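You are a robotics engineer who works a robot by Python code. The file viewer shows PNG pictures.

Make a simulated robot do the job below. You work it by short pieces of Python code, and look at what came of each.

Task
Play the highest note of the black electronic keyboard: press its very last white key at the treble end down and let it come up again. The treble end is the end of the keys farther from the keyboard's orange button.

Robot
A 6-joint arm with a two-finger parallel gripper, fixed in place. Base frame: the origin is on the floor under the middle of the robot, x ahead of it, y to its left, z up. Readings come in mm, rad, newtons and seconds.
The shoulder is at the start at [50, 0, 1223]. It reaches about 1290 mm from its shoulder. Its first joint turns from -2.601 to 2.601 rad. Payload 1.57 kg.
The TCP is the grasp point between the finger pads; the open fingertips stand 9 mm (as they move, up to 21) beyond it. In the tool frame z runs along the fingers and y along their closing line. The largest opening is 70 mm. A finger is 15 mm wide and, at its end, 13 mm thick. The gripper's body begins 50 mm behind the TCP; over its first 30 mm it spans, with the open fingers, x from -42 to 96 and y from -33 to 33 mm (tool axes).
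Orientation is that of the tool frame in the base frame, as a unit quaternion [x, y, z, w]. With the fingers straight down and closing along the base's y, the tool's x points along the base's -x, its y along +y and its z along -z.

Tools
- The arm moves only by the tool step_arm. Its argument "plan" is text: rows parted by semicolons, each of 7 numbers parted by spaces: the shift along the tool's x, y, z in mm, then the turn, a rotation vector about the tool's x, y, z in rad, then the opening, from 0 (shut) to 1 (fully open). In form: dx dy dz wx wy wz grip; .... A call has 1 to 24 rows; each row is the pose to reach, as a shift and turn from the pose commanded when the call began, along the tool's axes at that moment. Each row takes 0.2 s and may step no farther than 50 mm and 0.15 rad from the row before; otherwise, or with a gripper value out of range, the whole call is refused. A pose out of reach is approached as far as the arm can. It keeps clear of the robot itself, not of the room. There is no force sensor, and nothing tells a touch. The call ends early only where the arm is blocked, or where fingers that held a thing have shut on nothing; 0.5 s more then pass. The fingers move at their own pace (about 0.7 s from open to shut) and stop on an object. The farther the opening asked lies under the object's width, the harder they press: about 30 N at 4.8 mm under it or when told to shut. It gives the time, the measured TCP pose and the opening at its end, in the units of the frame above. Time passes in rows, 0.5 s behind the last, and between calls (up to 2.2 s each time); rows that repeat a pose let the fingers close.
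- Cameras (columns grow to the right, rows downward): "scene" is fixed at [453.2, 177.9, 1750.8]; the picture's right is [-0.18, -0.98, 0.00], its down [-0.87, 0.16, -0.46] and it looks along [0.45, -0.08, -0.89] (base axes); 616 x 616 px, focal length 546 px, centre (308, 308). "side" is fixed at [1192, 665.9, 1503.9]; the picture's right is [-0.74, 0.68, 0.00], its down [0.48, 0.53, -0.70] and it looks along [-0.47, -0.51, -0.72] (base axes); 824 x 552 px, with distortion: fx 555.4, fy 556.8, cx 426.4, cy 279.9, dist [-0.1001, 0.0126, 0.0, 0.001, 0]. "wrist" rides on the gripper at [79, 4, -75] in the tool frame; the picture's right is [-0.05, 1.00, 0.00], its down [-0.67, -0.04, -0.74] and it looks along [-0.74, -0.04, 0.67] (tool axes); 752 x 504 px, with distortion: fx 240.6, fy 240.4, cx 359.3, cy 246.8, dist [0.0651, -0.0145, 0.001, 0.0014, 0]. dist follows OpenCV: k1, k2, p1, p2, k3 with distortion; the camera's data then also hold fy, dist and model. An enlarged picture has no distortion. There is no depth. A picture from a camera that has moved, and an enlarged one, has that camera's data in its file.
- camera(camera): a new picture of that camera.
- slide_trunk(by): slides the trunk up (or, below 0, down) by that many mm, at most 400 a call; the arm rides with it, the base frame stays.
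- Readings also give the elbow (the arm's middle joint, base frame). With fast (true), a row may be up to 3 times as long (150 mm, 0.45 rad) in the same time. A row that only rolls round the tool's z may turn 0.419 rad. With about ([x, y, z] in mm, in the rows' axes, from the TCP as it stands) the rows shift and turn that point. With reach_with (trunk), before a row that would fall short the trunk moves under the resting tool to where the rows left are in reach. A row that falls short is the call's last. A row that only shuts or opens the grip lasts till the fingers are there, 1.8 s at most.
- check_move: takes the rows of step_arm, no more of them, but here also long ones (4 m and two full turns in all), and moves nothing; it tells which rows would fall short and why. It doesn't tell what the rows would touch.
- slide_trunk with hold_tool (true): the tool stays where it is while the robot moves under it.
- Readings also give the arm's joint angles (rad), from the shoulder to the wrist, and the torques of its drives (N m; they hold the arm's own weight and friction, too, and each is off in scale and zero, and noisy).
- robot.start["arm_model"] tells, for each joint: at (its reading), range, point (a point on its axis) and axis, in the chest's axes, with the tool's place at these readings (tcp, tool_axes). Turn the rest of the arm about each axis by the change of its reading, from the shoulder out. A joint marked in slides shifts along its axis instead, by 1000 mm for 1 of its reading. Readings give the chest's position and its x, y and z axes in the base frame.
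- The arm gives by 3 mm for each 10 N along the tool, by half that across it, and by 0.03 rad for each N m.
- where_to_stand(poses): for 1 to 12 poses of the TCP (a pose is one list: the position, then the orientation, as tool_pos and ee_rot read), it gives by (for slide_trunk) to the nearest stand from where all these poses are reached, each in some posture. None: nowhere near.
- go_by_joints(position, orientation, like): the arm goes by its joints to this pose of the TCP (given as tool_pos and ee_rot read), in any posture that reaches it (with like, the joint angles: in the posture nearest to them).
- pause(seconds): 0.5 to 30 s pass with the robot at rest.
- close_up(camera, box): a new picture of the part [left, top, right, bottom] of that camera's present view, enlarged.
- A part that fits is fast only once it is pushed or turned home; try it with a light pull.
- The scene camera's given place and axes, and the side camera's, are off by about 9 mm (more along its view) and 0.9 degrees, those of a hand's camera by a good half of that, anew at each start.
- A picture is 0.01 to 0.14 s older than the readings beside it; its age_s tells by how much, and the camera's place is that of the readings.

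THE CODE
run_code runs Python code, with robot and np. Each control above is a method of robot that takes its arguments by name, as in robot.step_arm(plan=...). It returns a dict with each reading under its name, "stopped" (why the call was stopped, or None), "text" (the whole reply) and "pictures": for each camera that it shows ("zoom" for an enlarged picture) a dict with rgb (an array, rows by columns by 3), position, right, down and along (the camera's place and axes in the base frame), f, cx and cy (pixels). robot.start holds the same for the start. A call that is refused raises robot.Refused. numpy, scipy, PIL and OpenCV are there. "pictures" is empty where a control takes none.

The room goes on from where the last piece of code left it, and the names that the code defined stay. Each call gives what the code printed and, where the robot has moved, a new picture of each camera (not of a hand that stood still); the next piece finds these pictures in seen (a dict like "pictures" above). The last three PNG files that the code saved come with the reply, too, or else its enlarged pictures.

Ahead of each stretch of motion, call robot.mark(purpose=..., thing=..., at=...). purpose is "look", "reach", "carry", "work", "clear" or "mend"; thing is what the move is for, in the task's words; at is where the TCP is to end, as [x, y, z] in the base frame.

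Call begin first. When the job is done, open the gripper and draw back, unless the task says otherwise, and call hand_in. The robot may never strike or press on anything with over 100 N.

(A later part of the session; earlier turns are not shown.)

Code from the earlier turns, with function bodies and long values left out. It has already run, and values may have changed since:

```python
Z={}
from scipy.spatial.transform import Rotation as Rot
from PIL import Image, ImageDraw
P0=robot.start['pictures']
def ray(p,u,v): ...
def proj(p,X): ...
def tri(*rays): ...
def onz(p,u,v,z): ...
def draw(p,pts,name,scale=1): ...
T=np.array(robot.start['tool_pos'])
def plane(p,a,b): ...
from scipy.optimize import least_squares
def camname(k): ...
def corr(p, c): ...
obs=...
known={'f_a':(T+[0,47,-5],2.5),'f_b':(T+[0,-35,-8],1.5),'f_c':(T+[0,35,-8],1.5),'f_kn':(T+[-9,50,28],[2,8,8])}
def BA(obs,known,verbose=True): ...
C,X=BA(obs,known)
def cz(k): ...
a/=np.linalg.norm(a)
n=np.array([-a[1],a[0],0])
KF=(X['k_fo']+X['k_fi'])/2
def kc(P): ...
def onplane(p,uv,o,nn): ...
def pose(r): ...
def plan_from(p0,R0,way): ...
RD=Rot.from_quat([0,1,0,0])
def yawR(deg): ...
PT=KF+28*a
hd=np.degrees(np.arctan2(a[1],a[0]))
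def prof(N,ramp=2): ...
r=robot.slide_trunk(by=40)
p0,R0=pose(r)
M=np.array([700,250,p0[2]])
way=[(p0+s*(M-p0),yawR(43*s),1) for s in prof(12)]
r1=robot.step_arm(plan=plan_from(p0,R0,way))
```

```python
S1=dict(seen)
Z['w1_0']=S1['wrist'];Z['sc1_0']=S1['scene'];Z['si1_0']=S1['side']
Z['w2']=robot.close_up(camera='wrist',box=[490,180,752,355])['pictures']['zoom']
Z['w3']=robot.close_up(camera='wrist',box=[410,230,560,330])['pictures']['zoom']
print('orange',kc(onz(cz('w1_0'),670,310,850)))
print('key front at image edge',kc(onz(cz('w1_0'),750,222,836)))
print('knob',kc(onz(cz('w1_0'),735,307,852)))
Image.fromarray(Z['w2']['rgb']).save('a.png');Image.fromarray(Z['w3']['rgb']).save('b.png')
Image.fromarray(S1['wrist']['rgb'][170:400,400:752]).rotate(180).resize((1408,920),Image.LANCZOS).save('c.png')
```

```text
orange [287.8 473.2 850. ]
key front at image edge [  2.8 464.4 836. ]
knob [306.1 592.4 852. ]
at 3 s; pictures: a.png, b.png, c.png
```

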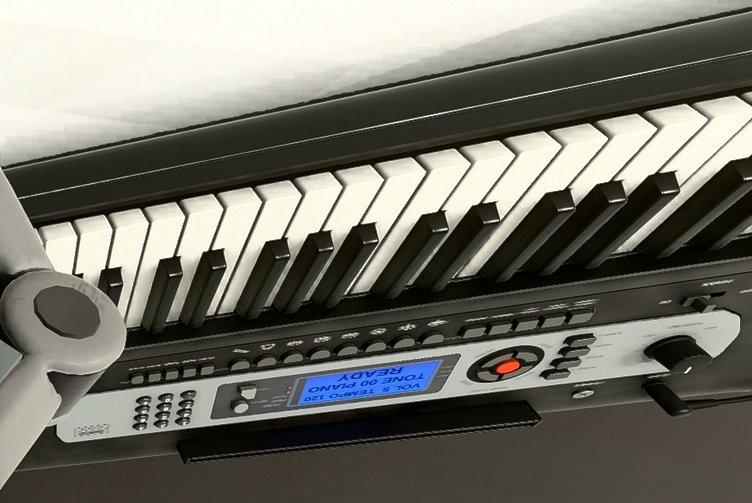

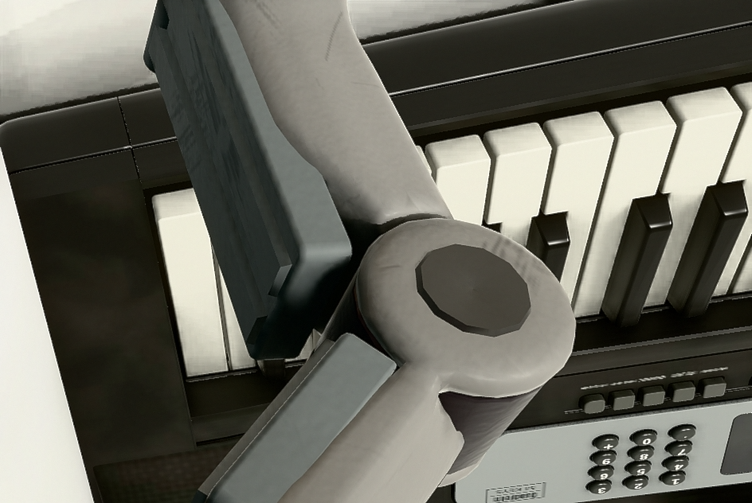

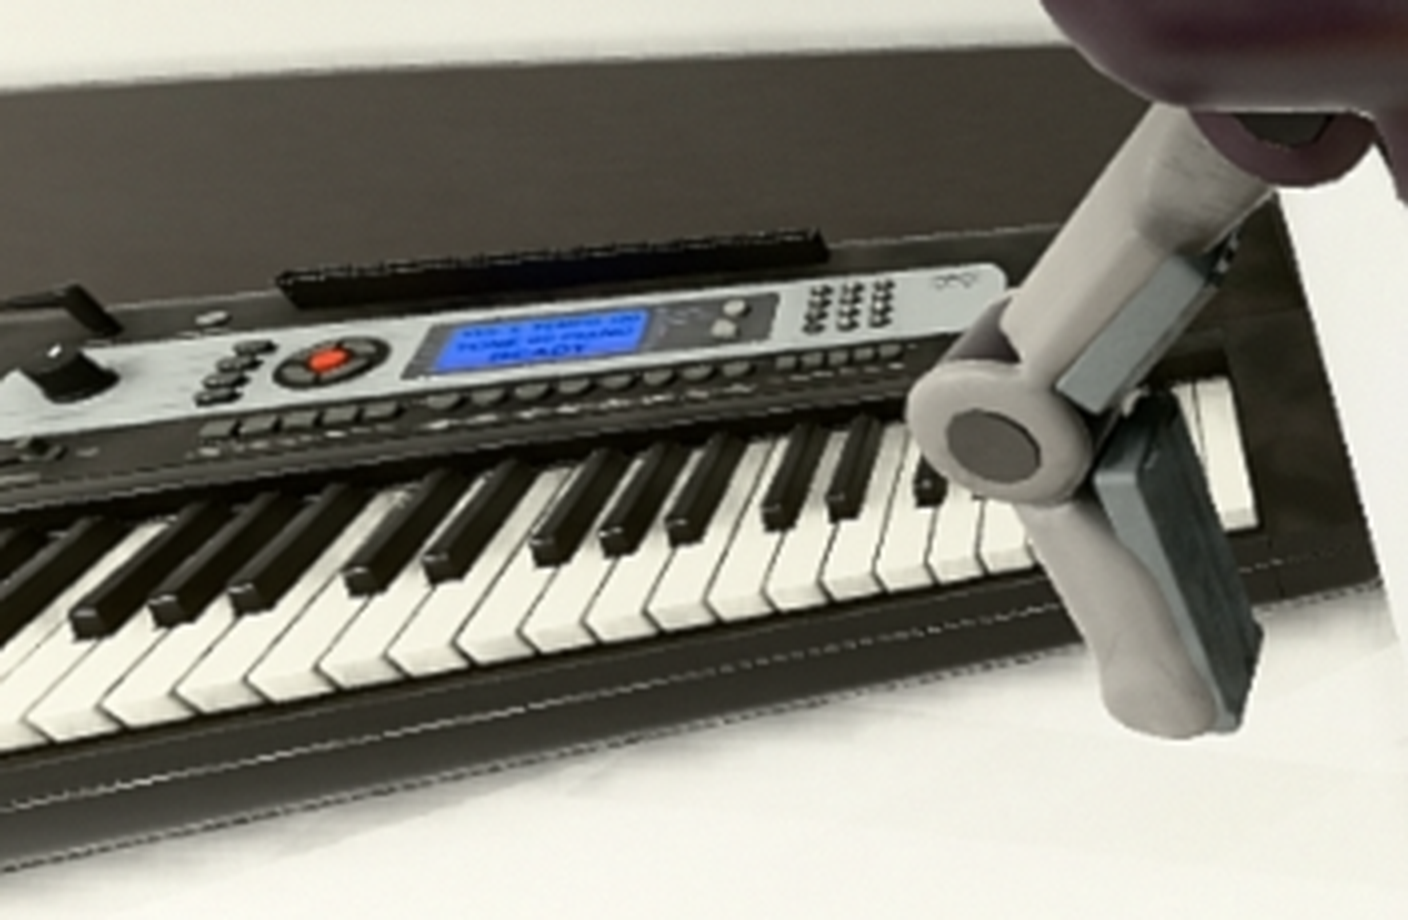

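```python
print('panel ends',kc(onz(cz('w2'),57,432,850)),kc(onz(cz('w2'),742,325,850)),'orange',kc(onz(cz('w2'),509,366,850)))
pts=[KF+a*s+n*(-11.3+22.6*i) for s in (0,142) for i in range(0,12)]
draw(cz('w3'),pts,'a.png')
p0,R0=pose(r1)
y0=np.degrees((R0*RD.inv()).as_rotvec()[2]);print(y0)
PT=KF+26*a
G=np.array([PT[0],PT[1],p0[2]])
way=[(p0+s*(G-p0),yawR(y0+(hd-90-y0)*s),max(0,1-1.5*s)) for s in prof(15)]
plan2=plan_from(p0,yawR(y0),way)
print(plan2)
print(robot.check_move(plan=plan2)['text'])
print(robot.check_move(plan=plan_from(p0,R0,way))['text'])
```

```text
panel ends [311.1 121.8 850. ] [262.6 608.7 850. ] orange [286.2 473.2 850. ]
28.96194210671755
-10.00 4.44 0.00 0.0000 0.0000 0.0330 0.962; -30.00 13.33 0.00 0.0000 0.0000 0.0989 0.885; -60.00 26.65 0.00 0.0000 0.0000 0.1979 0.769; -89.99 39.98 0.00 0.0000 0.0000 0.2968 0.654; -119.99 53.30 0.00 0.0000 0.0000 0.3957 0.538; -149.99 66.63 0.00 0.0000 0.0000 0.4947 0.423; -179.99 79.95 0.00 0.0000 0.0000 0.5936 0.308; -209.98 93.28 0.00 0.0000 0.0000 0.6925 0.192; -239.98 106.60 0.00 0.0000 0.0000 0.7915 0.077; -269.98 119.93 0.00 0.0000 0.0000 0.8904 0.000; -299.98 133.25 0.00 0.0000 0.0000 0.9893 0.000; -329.97 146.58 0.00 0.0000 0.0000 1.0883 0.000; -359.97 159.90 0.00 0.0000 0.0000 1.1872 0.000; -379.97 168.78 0.00 0.0000 0.0000 1.2531 0.000; -389.97 173.23 0.00 0.0000 0.0000 1.2861 0.000
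would fall short: row 14, 15 (row 14: the arm can't take that pose from this posture; short by 11.0 mm and 0.035 rad; no clear posture reaches the last pose from here; with reach_with the robot looks for a place from which the rows are in reach)
every row is in reach
at 3 s; pictures: scene, wrist, side, a.png
```

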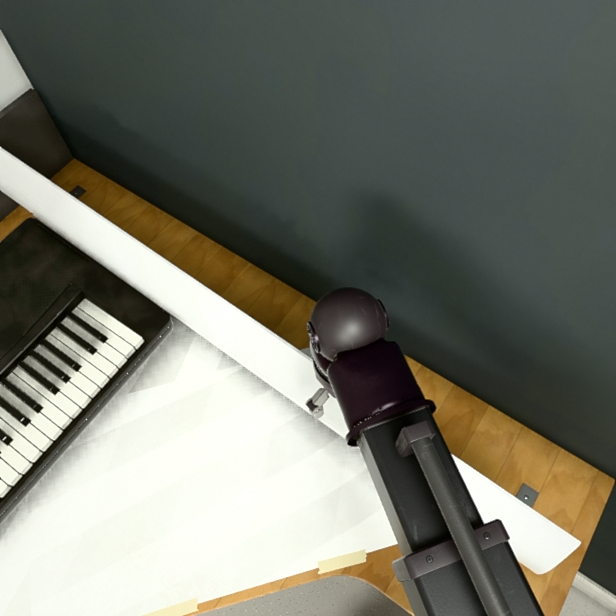

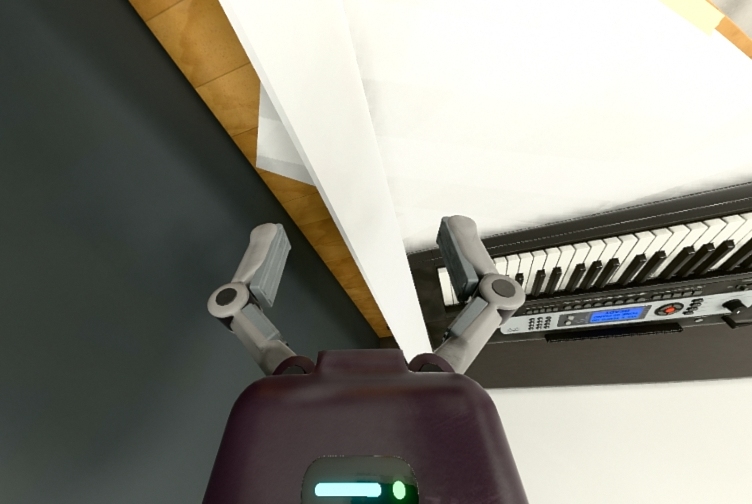

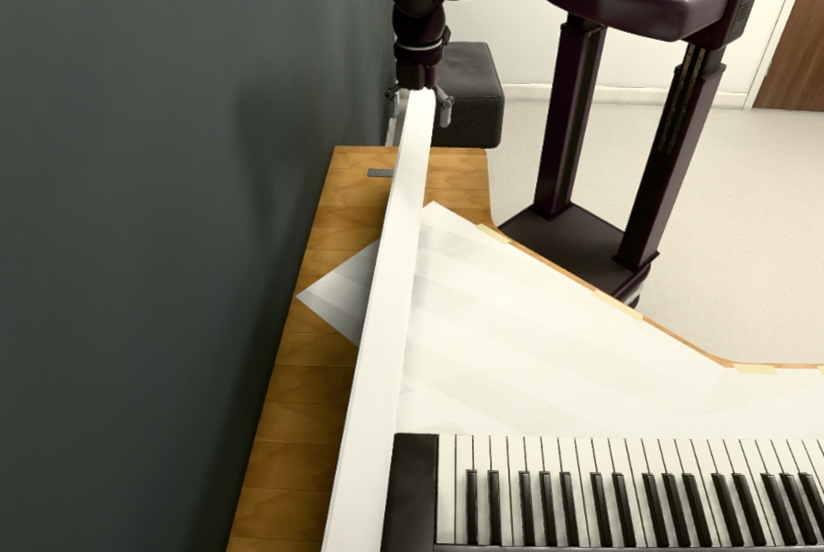

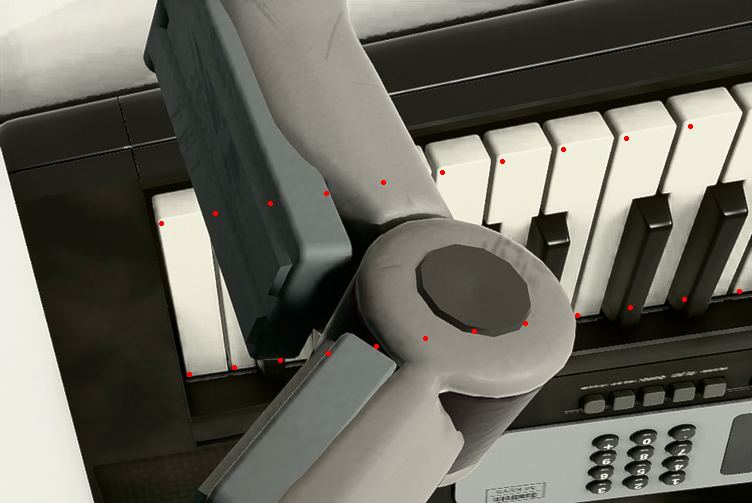

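```python
for dz in [-4,-3,-2,-1,0,1,2,3,4]:
    way=[(p0+s*(G+[0,0,dz]-p0),yawR(y0+(hd-90-y0)*s),max(0,1-1.5*s)) for s in prof(15)]
    print(dz,robot.check_move(plan=plan_from(p0,R0,way))['text'][:150])
print(plan_from(p0,R0,[(G,yawR(hd-90),0)]))
```

```text
-4 would fall short: row 7, 8, 9, 10, 11, 12, 13, 14, 15 (row 7: the arm can't take that pose from this posture; short by 11.0 mm and 0.035 rad; no clear
-3 would fall short: row 9, 10, 11, 12, 13, 14, 15 (row 9: the arm can't take that pose from this posture; short by 22.0 mm and 0.07 rad; no clear postur
-2 would fall short: row 12, 13, 14, 15 (row 12: the arm can't take that pose from this posture; short by 34.0 mm and 0.105 rad; no clear posture reaches
-1 would fall short: row 13, 14, 15 (row 13: the arm can't take that pose from this posture; short by 33.0 mm and 0.105 rad; no clear posture reaches the
0 every row is in reach
1 every row is in reach
2 every row is in reach
3 every row is in reach
4 every row is in reach
-389.97 173.22 -0.25 -0.0043 0.0064 1.2861 0.000
at 3 s; pictures: scene, wrist, side
```

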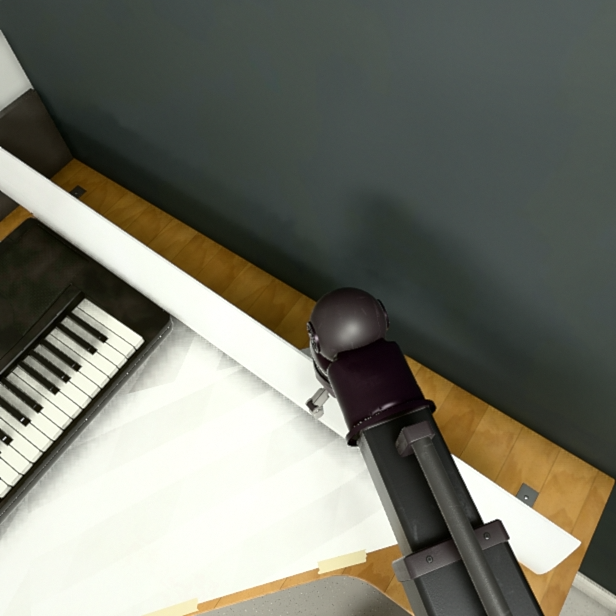

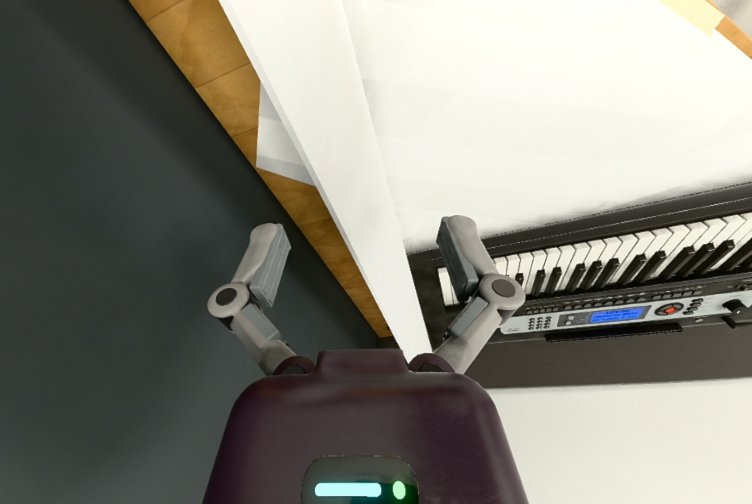

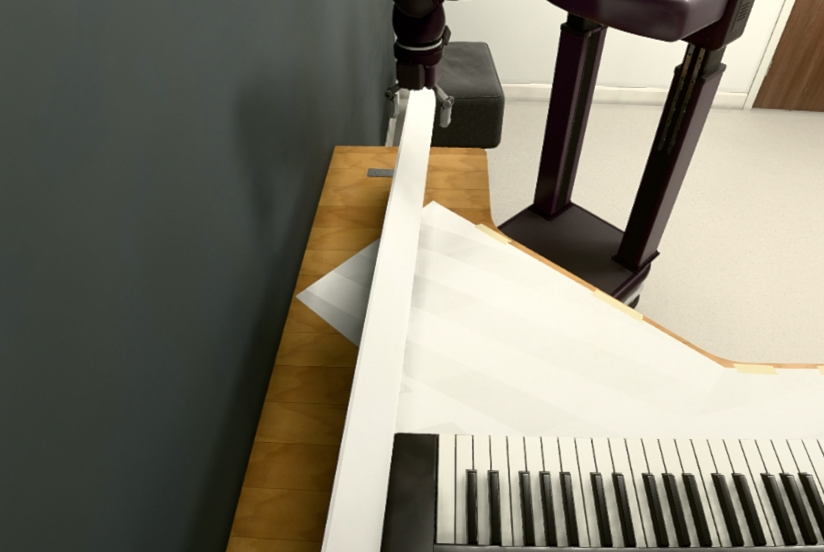

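```python
PT=KF+25*a-1.0*n
G=np.array([PT[0],PT[1],p0[2]+2])
way=[(p0+s*(G-p0),yawR(y0+(hd-90-y0)*s),max(0,1-1.5*s)) for s in prof(15)]
plan2=plan_from(p0,R0,way)
t=robot.check_move(plan=plan2)['text'];print(t)
assert t.startswith('every')
robot.mark(purpose='reach',thing='last white key at the treble end',at=[float(G[0]),float(G[1]),1077])
r2=robot.step_arm(plan=plan2);print(r2['text'])
print(kc(pose(r2)[0]))
```

```text
every row is in reach
time: 6.5
tool_pos: [939.7, 440.3, 1077.1]
ee_rot: [0.381, 0.925, -0.001, -0.002]
grip_width: 0.0
joint angles: [-0.459, 0.0, 0.257, 0.257, 0.002, -1.574, 1.243]
joint torques: [0.14, -0.03, -0.08, -0.29, 0.1, 0.09, -0.04]
elbow: [852.3, 395.8, 1262.1]
joints allow a turn about the tool's z of: [1.745, -4.189]
trunk travel left (down, up): [-758.0, 212.0]
chest position: [0.3, -0.5, 1262.8]
chest axes: [[1.0, 0.0003, 0.0], [-0.0003, 1.0, 0.0], [0.0, 0.0, 1.0]]
[  23.5    2.9 1077.1]
at 6 s; pictures: scene, wrist, side
```

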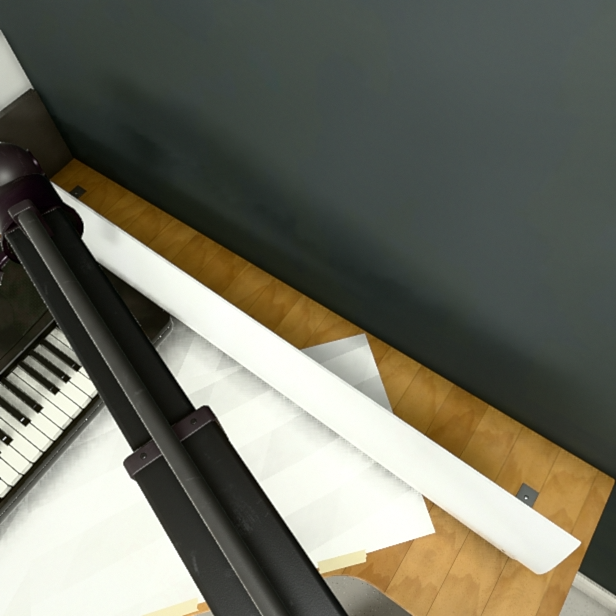

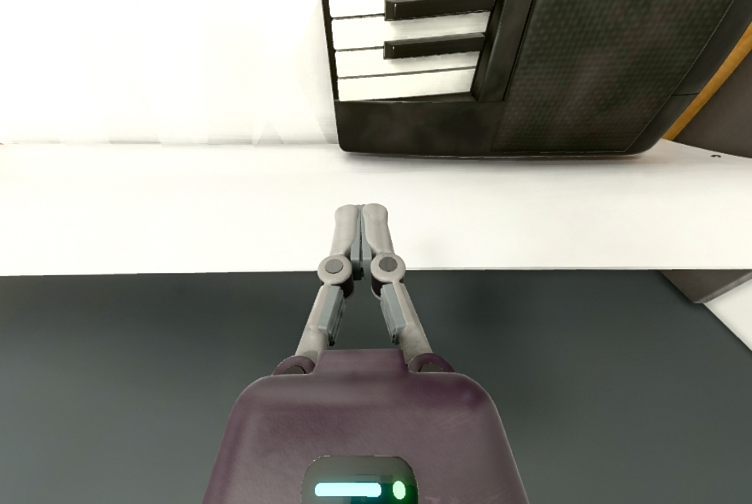

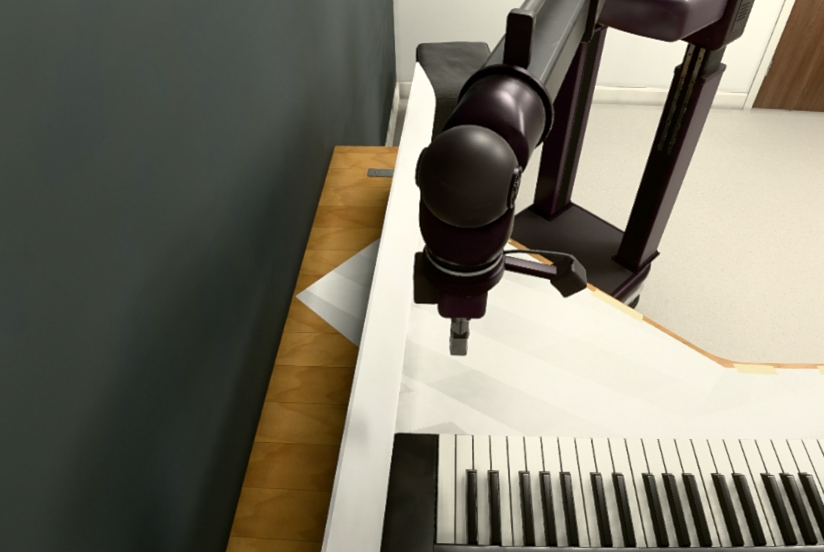

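```python
S2=dict(seen)
Z['w4']=robot.close_up(camera='wrist',box=[310,0,505,130])['pictures']['zoom']
Z['w5']=robot.close_up(camera='wrist',box=[300,180,426,264])['pictures']['zoom']
Z['si6']=robot.close_up(camera='side',box=[390,280,528,372])['pictures']['zoom']
p2,R2=pose(r2)
pts=[KF+a*s+n*(-11.3+22.6*i) for s in (0,142) for i in range(0,5)]+[np.array([p2[0],p2[1],836])]
draw(cz('w4'),pts,'a.png')
tips=[p2+R2.apply([dx,dy,21]) for dx in(-7.5,7.5) for dy in (-13,0,13)]
draw(cz('w5'),tips,'b.png');draw(cz('si6'),tips,'c.png')
```

```text
at 6 s; pictures: a.png, b.png, c.png
```

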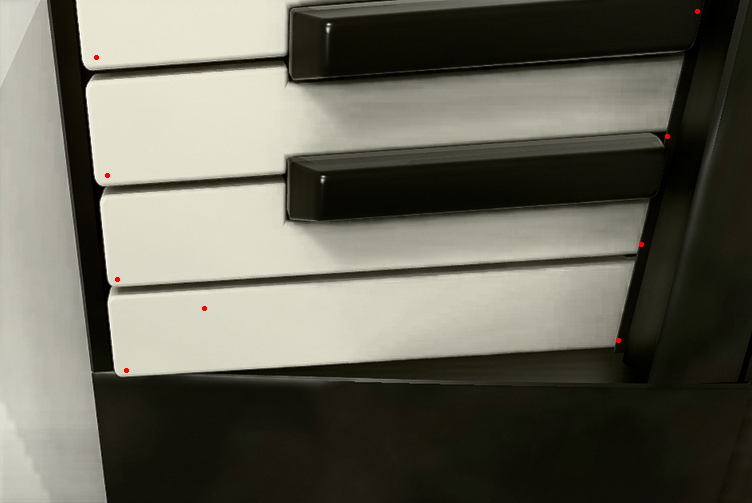

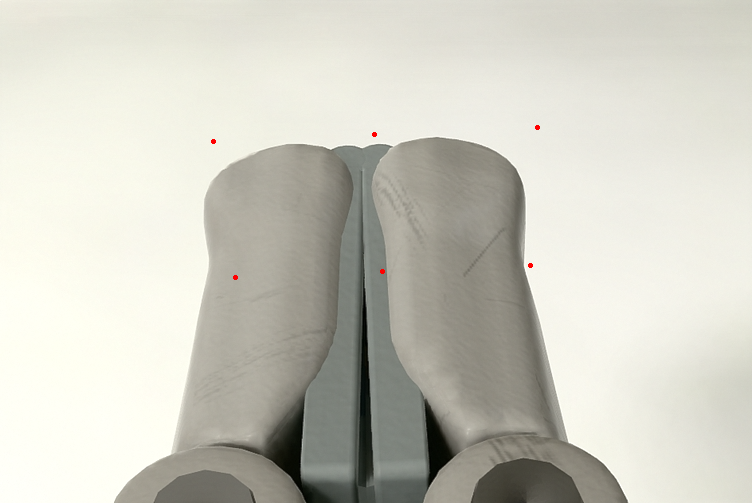

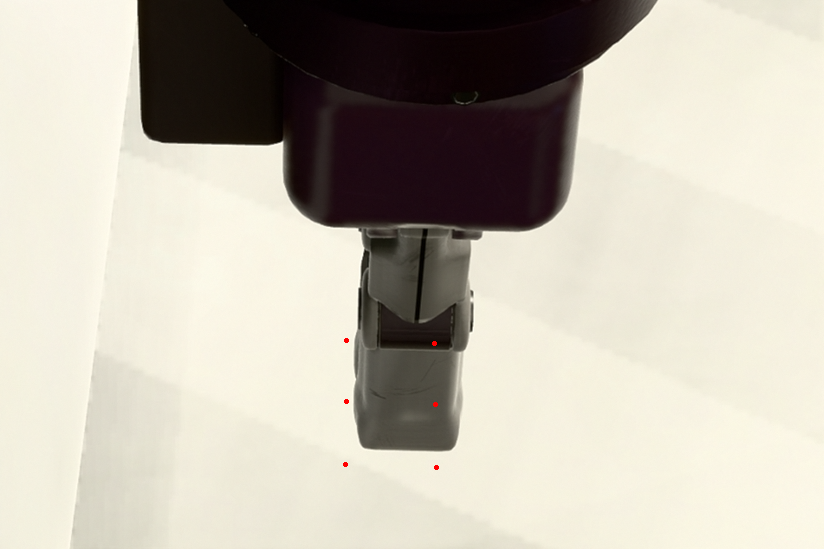

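```python
robot.mark(purpose='reach',thing='last white key at the treble end',at=[float(p2[0]),float(p2[1]),875])
r3=robot.slide_trunk(by=-202);print(r3['text'])
p3,R3=pose(r3);print(kc(p3))
Z['w6']=robot.close_up(camera='wrist',box=[270,60,630,300])['pictures']['zoom']
Z['si7']=robot.close_up(camera='side',box=[385,395,523,487])['pictures']['zoom']
Z['w7']=robot.close_up(camera='wrist',box=[280,130,445,240])['pictures']['zoom']
```

```text
time: 9.1
tool_pos: [938.7, 440.4, 875.2]
ee_rot: [0.38, 0.925, 0.0, -0.002]
grip_width: 0.0
joint angles: [-0.459, 0.0, 0.257, 0.257, 0.003, -1.574, 1.241]
joint torques: [0.08, -0.01, 0.13, 0.1, 0.05, -0.03, 0.0]
elbow: [849.7, 397.1, 1057.7]
trunk travel left (down, up): [-556.0, 414.0]
chest position: [1.6, 0.2, 1060.6]
chest axes: [[1.0, 0.0003, 0.0], [-0.0003, 1.0, 0.0], [0.0, 0.0, 1.0]]
[ 22.9   3.7 875.2]
at 9 s; pictures: scene, wrist, side, 046_zoom.png, 047_zoom.png, 048_zoom.png
```

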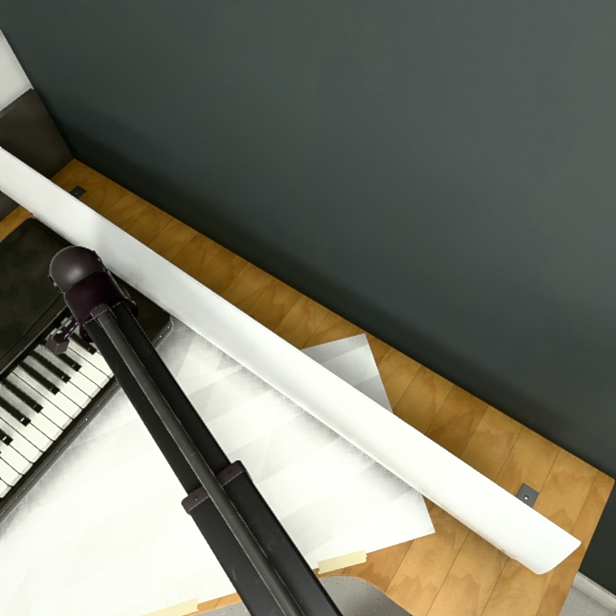

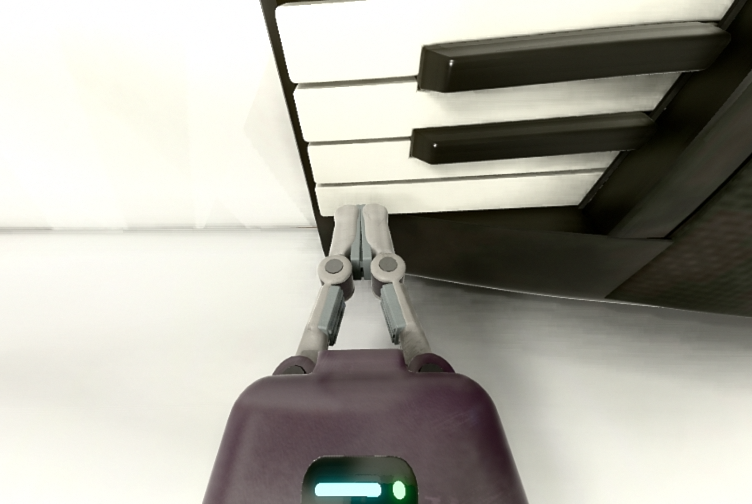

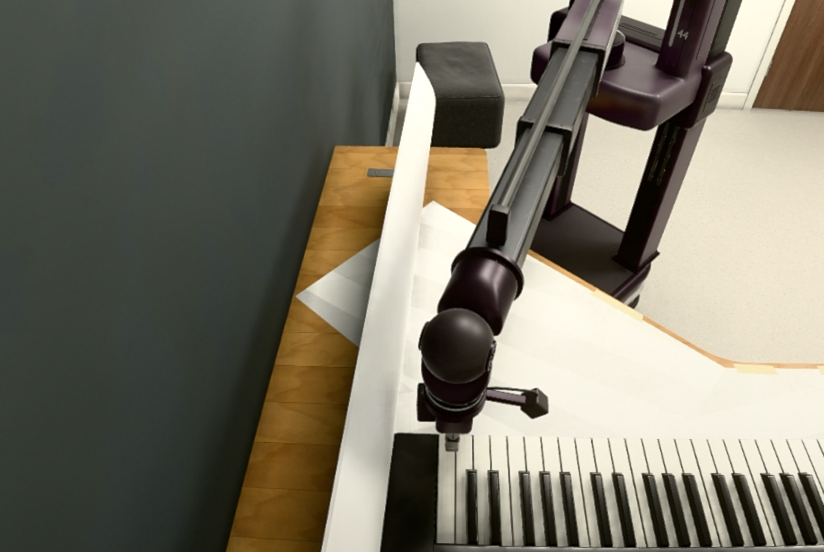

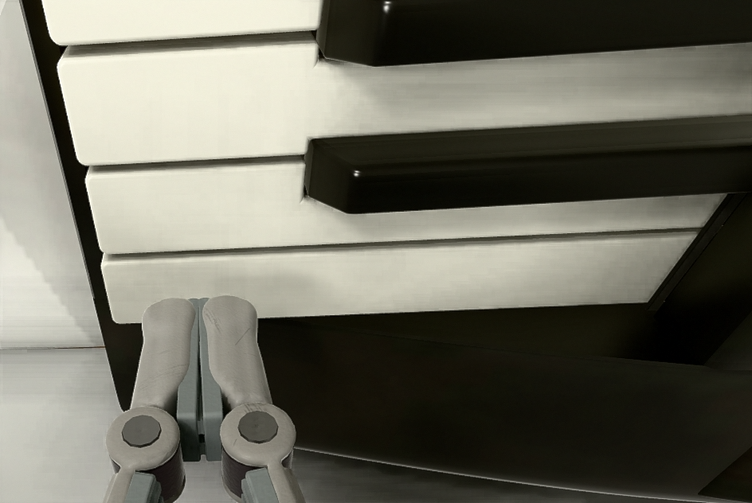

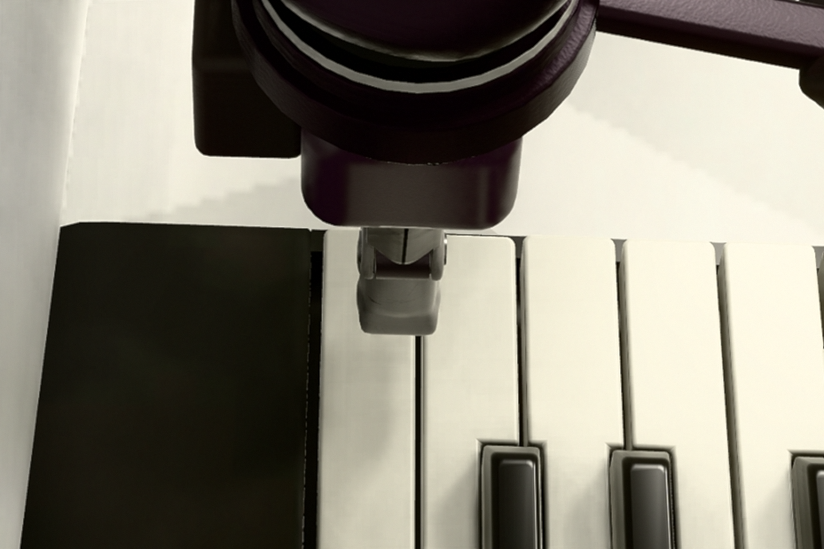

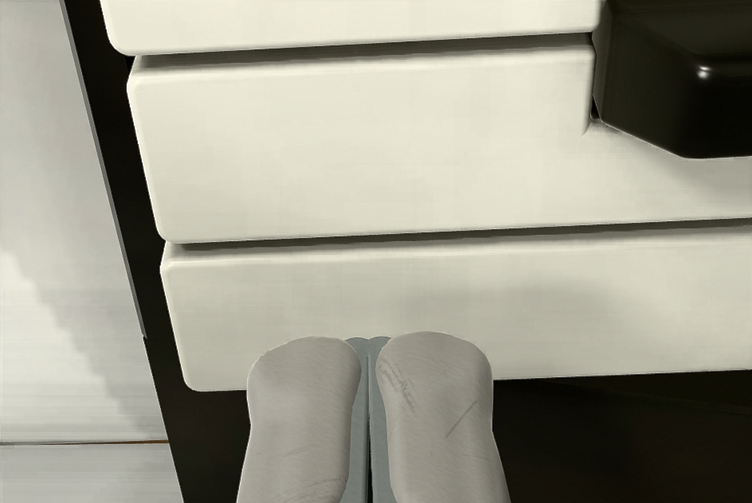

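```python
S3=dict(seen)
for nm,u4,u6 in [('fo',(115,376),(112,322)),('gap1 f',(108,286),(100,252)),('gap2 f',(98,186),(80,165)),('gap3 f',(85,70),(53,45)),('bo',(614,349),(647,302)),('bi',(634,260),(697,233)),('notch',(286,174),(305,155)),('notch2',(288,58),(318,30))]:
    P,e=tri(ray(cz('w4'),*u4),ray(cz('w6'),*u6));P_,e_=tri(ray(Z['w4'],*u4),ray(Z['w6'],*u6));print(nm,kc(P),e,kc(P_),e_)
print('side key',[kc(onz(cz('si7'),u,335,836)) for u in (308,322,414,423)])
print('side finger',[kc(onz(cz('si7'),u,318,858)) for u in (357,439)])
print('wrist key',[kc(onz(cz('w7'),*uv,836)) for uv in [(370,236),(370,251),(230,390),(510,378)]])
print('pitch side',[kc(onz(cz('si7'),u,300,836))[1].round(1) for u in (419,520,621,722)])
print('pitch wrist',[kc(onz(cz('w6'),200,v,836))[1].round(1) for v in (248,160,38)])
```

```text
fo [ -3.9 -14.4 830.3] [0.2, 0.2] [ -2.5 -15.9 832.2] [0.0, 0.0]
gap1 f [ -3.3   8.2 829.2] [0.2, 0.2] [ -1.9   6.7 830.7] [0.0, 0.0]
gap2 f [ -3.4  30.8 829.2] [0.1, 0.1] [ -2.   29.5 830.3] [0.2, 0.2]
gap3 f [ -3.9  53.6 827.2] [0.0, 0.0] [ -2.6  52.5 828.2] [0.4, 0.4]
bo [143.4 -14.  832.2] [0.9, 0.9] [145.6 -15.  834.8] [1.1, 1.1]
bi [142.5   7.8 833. ] [0.6, 0.6] [144.7   6.9 835.6] [0.9, 0.9]
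notch [ 46.7  31.  830.9] [0.3, 0.3] [ 48.7  29.5 831.2] [0.4, 0.4]
notch2 [ 47.1  53.4 828.6] [0.5, 0.5] [ 49.2  52.  827.5] [0.7, 0.7]
side key [array([ 25.5, -13.8, 836. ]), array([ 25.4, -10.7, 836. ]), array([ 24.7,   9.7, 836. ]), array([ 24.6,  11.7, 836. ])]
side finger [array([ 32.4,  -3.3, 858. ]), array([ 31.8,  14.3, 858. ])]
wrist key [array([ 22.8,  11.6, 836. ]), array([ 22.7,   9.6, 836. ]), array([  3.7, -10.3, 836. ]), array([ 39.7, -10.2, 836. ])]
pitch side [np.float64(10.8), np.float64(33.3), np.float64(55.8), np.float64(78.4)]
pitch wrist [np.float64(12.3), np.float64(33.5), np.float64(55.4)]
at 9 s; pictures: none, as the robot has not moved
```

```python
pl='-6.3 0 0 0 0 0 0'
t=robot.check_move(plan=pl)['text'];print(t)
assert t.startswith('every')
tg=p3+R3.apply([-6.3,0,0])
robot.mark(purpose='reach',thing='last white key at the treble end',at=[float(x) for x in tg])
r4=robot.step_arm(plan=pl);print(r4['text'])
p4,R4=pose(r4);print(kc(p4))
Z['w8']=robot.close_up(camera='wrist',box=[270,60,630,300])['pictures']['zoom']
Z['si8']=robot.close_up(camera='side',box=[385,395,523,487])['pictures']['zoom']
Z['w9']=robot.close_up(camera='wrist',box=[280,130,445,240])['pictures']['zoom']
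```

```text
every row is in reach
time: 9.5
tool_pos: [943.5, 435.8, 873.1]
ee_rot: [0.38, 0.925, 0.0, -0.002]
grip_width: 0.0
joint angles: [-0.454, 0.0, 0.257, 0.257, 0.002, -1.574, 1.236]
joint torques: [-0.51, -0.06, 0.1, -0.22, 0.14, -0.04, -0.02]
elbow: [851.9, 390.7, 1060.8]
joints allow a turn about the tool's z of: [1.745, -4.189]
trunk travel left (down, up): [-556.0, 414.0]
chest position: [1.8, 0.1, 1060.6]
chest axes: [[1.0, 0.0002, -0.0002], [-0.0002, 1.0, 0.0001], [0.0002, -0.0001, 1.0]]
[ 23.   -2.9 873.1]
at 10 s; pictures: scene, wrist, side, 052_zoom.png, 053_zoom.png, 054_zoom.png
```

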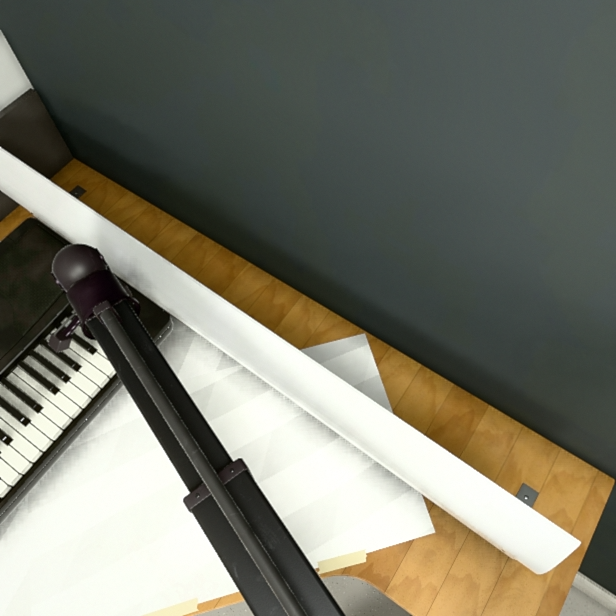

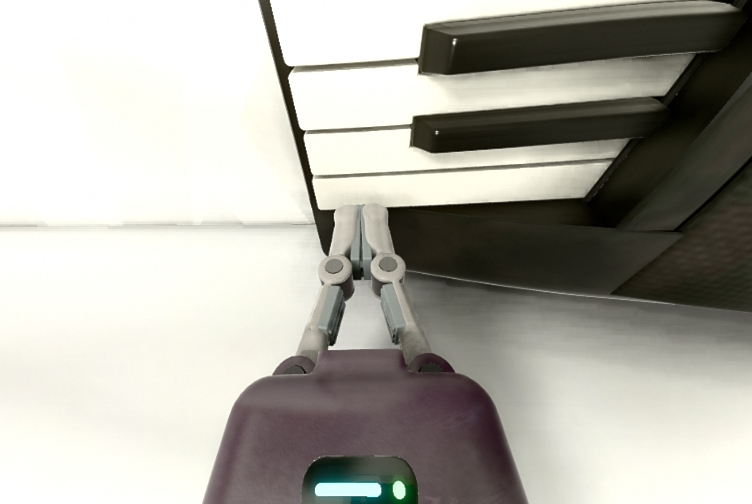

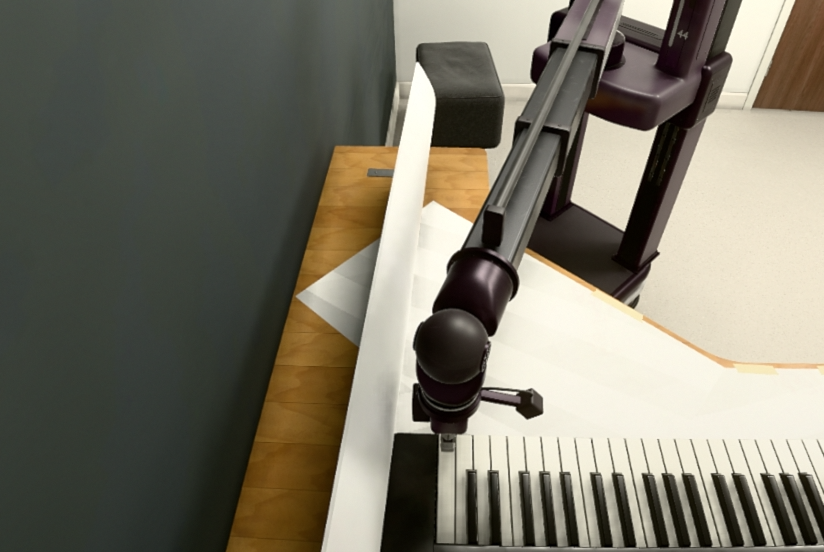

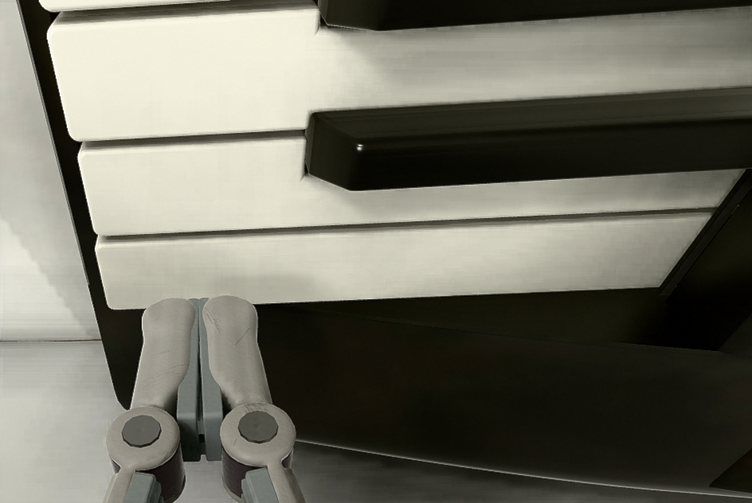

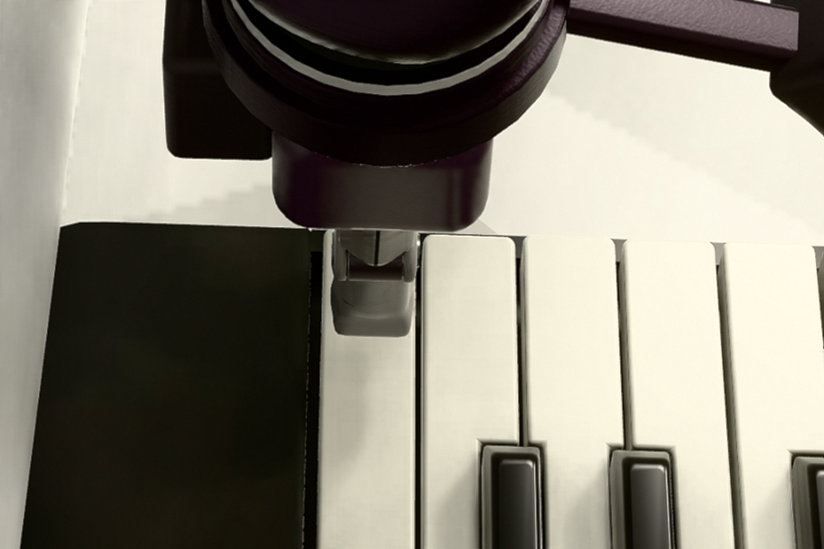

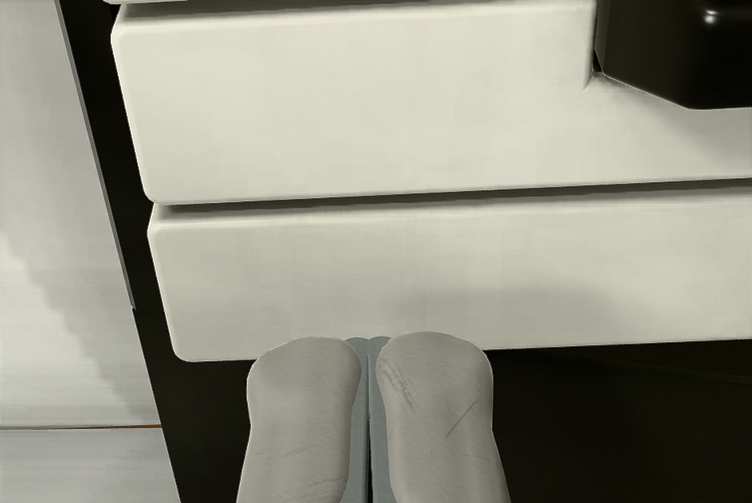

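```python
robot.mark(purpose='work',thing='last white key at the treble end',at=[float(p4[0]),float(p4[1]),843])
r5=robot.slide_trunk(by=-31);print(r5['text'])
p5,R5=pose(r5);print(kc(p5))
Z['w10']=robot.close_up(camera='wrist',box=[260,90,710,390])['pictures']['zoom']
Z['si9']=robot.close_up(camera='side',box=[385,395,523,487])['pictures']['zoom']
Z['w11']=robot.close_up(camera='wrist',box=[280,160,445,270])['pictures']['zoom']
```

```text
time: 10.4
tool_pos: [943.5, 436.7, 846.2]
ee_rot: [0.38, 0.925, 0.002, 0.001]
grip_width: 0.0
joint angles: [-0.454, 0.0, 0.258, 0.258, 0.003, -1.569, 1.234]
joint torques: [-0.03, -0.05, -3.07, -3.0, 0.09, -0.63, 0.01]
elbow: [856.7, 390.2, 1028.5]
trunk travel left (down, up): [-525.0, 445.0]
chest position: [-2.1, 0.4, 1029.4]
chest axes: [[1.0, 0.0002, 0.002], [-0.0002, 1.0, 0.0008], [-0.002, -0.0008, 1.0]]
[ 23.6  -2.3 846.2]
at 10 s; pictures: scene, wrist, side, 057_zoom.png, 058_zoom.png, 059_zoom.png
```

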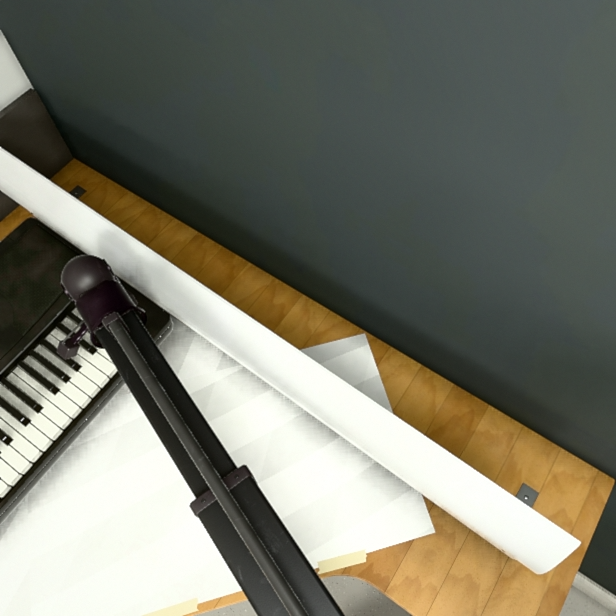

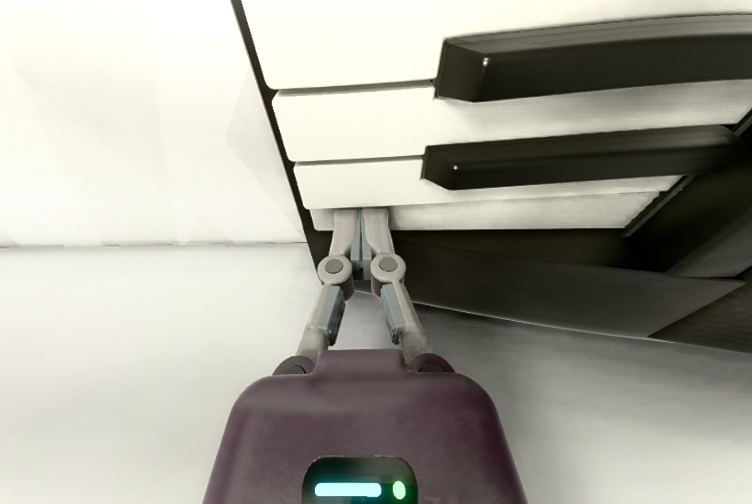

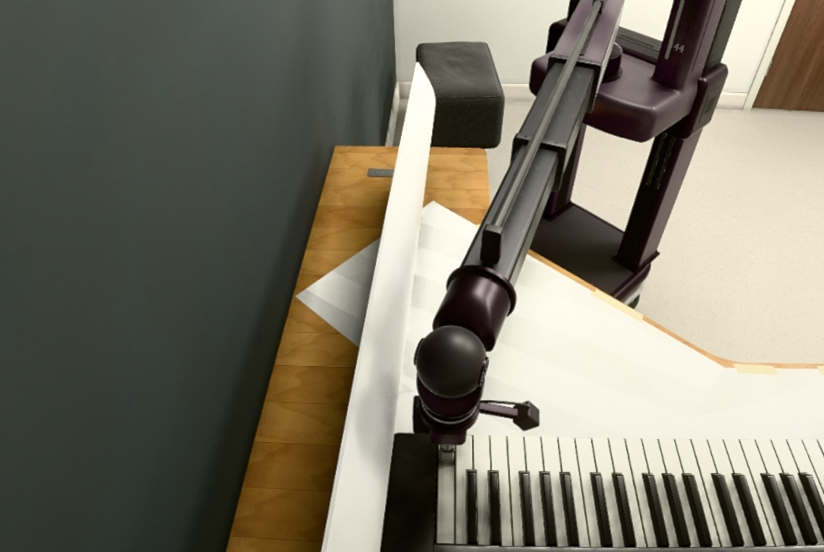

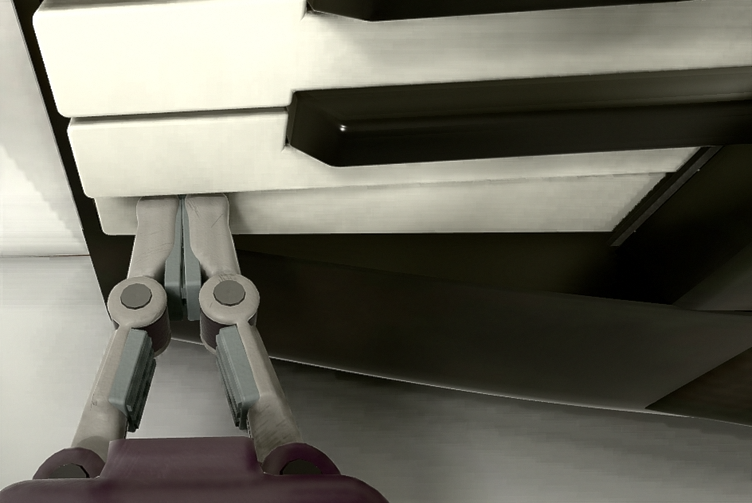

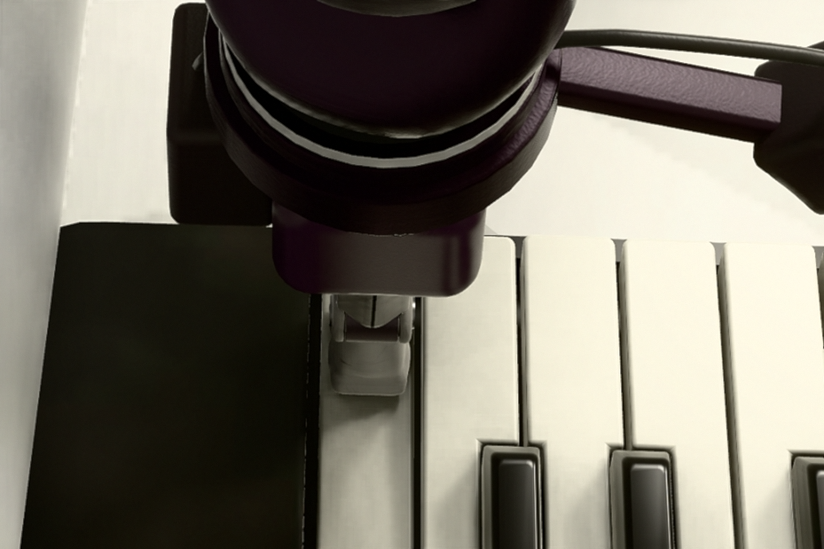

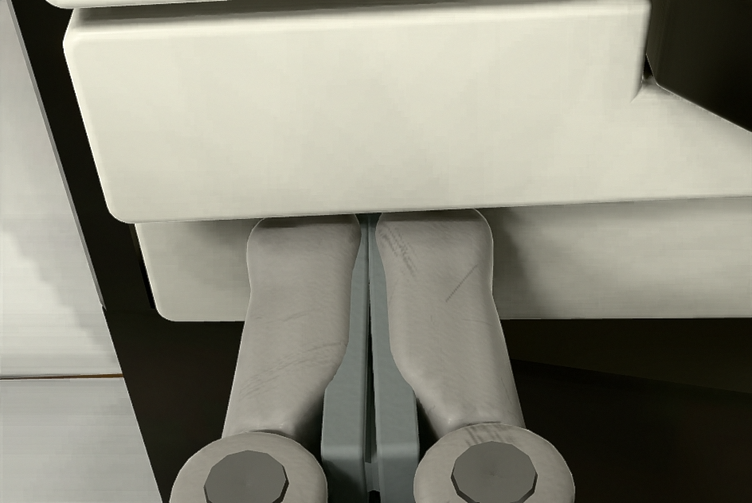

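```python
p=cz('w10')
# level of resting keys from pitch (far edges of key 2 and key 3)
for z in (829,831,833,835):
    e2=onz(p,130,196,z);e3=onz(p,130,114,z)
    edge=e2-22.55*n
    f=onplane(p,(108,234),edge,n);m=onplane(p,(240,234),edge,n);b=onplane(p,(610,231),edge,n)
    print(z,'pitch',round((e3-e2)@n,1),kc(f),kc(m),kc(b))
```

```text
829 pitch 23.9 [ -2.4 -17.8 819.9] [ 40.8 -17.8 822.5] [152.3 -17.8 827.8]
831 pitch 23.3 [ -1.9 -16.2 821.6] [ 40.5 -16.2 824.1] [150.1 -16.2 829.3]
833 pitch 22.8 [ -1.4 -14.6 823.2] [ 40.3 -14.6 825.7] [148.  -14.6 830.9]
835 pitch 22.3 [ -1.  -13.1 824.9] [ 40.  -13.1 827.4] [145.9 -13.1 832.4]
at 10 s; pictures: none, as the robot has not moved
```

```python
E=p5+np.array([0,0,127])-90*a+70*n
robot.mark(purpose='clear',thing='last white key at the treble end',at=[float(x) for x in E])
r6=robot.slide_trunk(by=130);print(r6['text'])
p6,R6=pose(r6)
assert p6[2]>960
def mk(dz):
    return plan_from(p6,R6,[(p6+s*(-90*a+70*n+np.array([0,0,dz])),R6,min(1,1.5*s)) for s in prof(6)])
ok=[dz for dz in range(-5,6) if robot.check_move(plan=mk(dz))['text'].startswith('every')]
print(ok)
r7=robot.step_arm(plan=mk(float(np.mean(ok))));print(r7['text'])
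Z['si10']=robot.close_up(camera='side',box=[385,425,575,552])['pictures']['zoom']
Z['w12']=robot.close_up(camera='wrist',box=[440,60,740,260])['pictures']['zoom']
Z['sc6']=robot.close_up(camera='scene',box=[0,200,300,500])['pictures']['zoom']
```

```text
time: 12.4
tool_pos: [943.7, 435.7, 972.2]
ee_rot: [0.38, 0.925, 0.001, -0.002]
grip_width: 0.0
joint angles: [-0.454, 0.0, 0.257, 0.257, 0.003, -1.574, 1.234]
joint torques: [0.02, -0.02, -0.04, -0.12, 0.04, -0.03, 0.02]
elbow: [854.4, 390.8, 1160.2]
trunk travel left (down, up): [-655.0, 315.0]
chest position: [0.2, -1.0, 1159.7]
chest axes: [[1.0, 0.0002, -0.0001], [-0.0002, 1.0, -0.0001], [0.0001, 0.0001, 1.0]]
[-2, -1, 0, 1]
time: 14.0
tool_pos: [831.4, 422.4, 973.9]
ee_rot: [0.38, 0.925, 0.001, -0.002]
grip_width: 69.9
joint angles: [-0.494, 0.0, 0.204, 0.204, 0.002, -1.573, 1.276]
joint torques: [0.27, -0.04, 0.01, -0.15, 0.07, -0.09, 0.0]
elbow: [741.3, 373.9, 1160.0]
joints allow a turn about the tool's z of: [1.745, -4.189]
trunk travel left (down, up): [-655.0, 315.0]
chest position: [-0.7, -0.0, 1160.2]
chest axes: [[1.0, 0.0002, 0.0], [-0.0002, 1.0, -0.0001], [0.0, 0.0001, 1.0]]
at 14 s; pictures: scene, wrist, side, 074_zoom.png, 075_zoom.png, 076_zoom.png
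```

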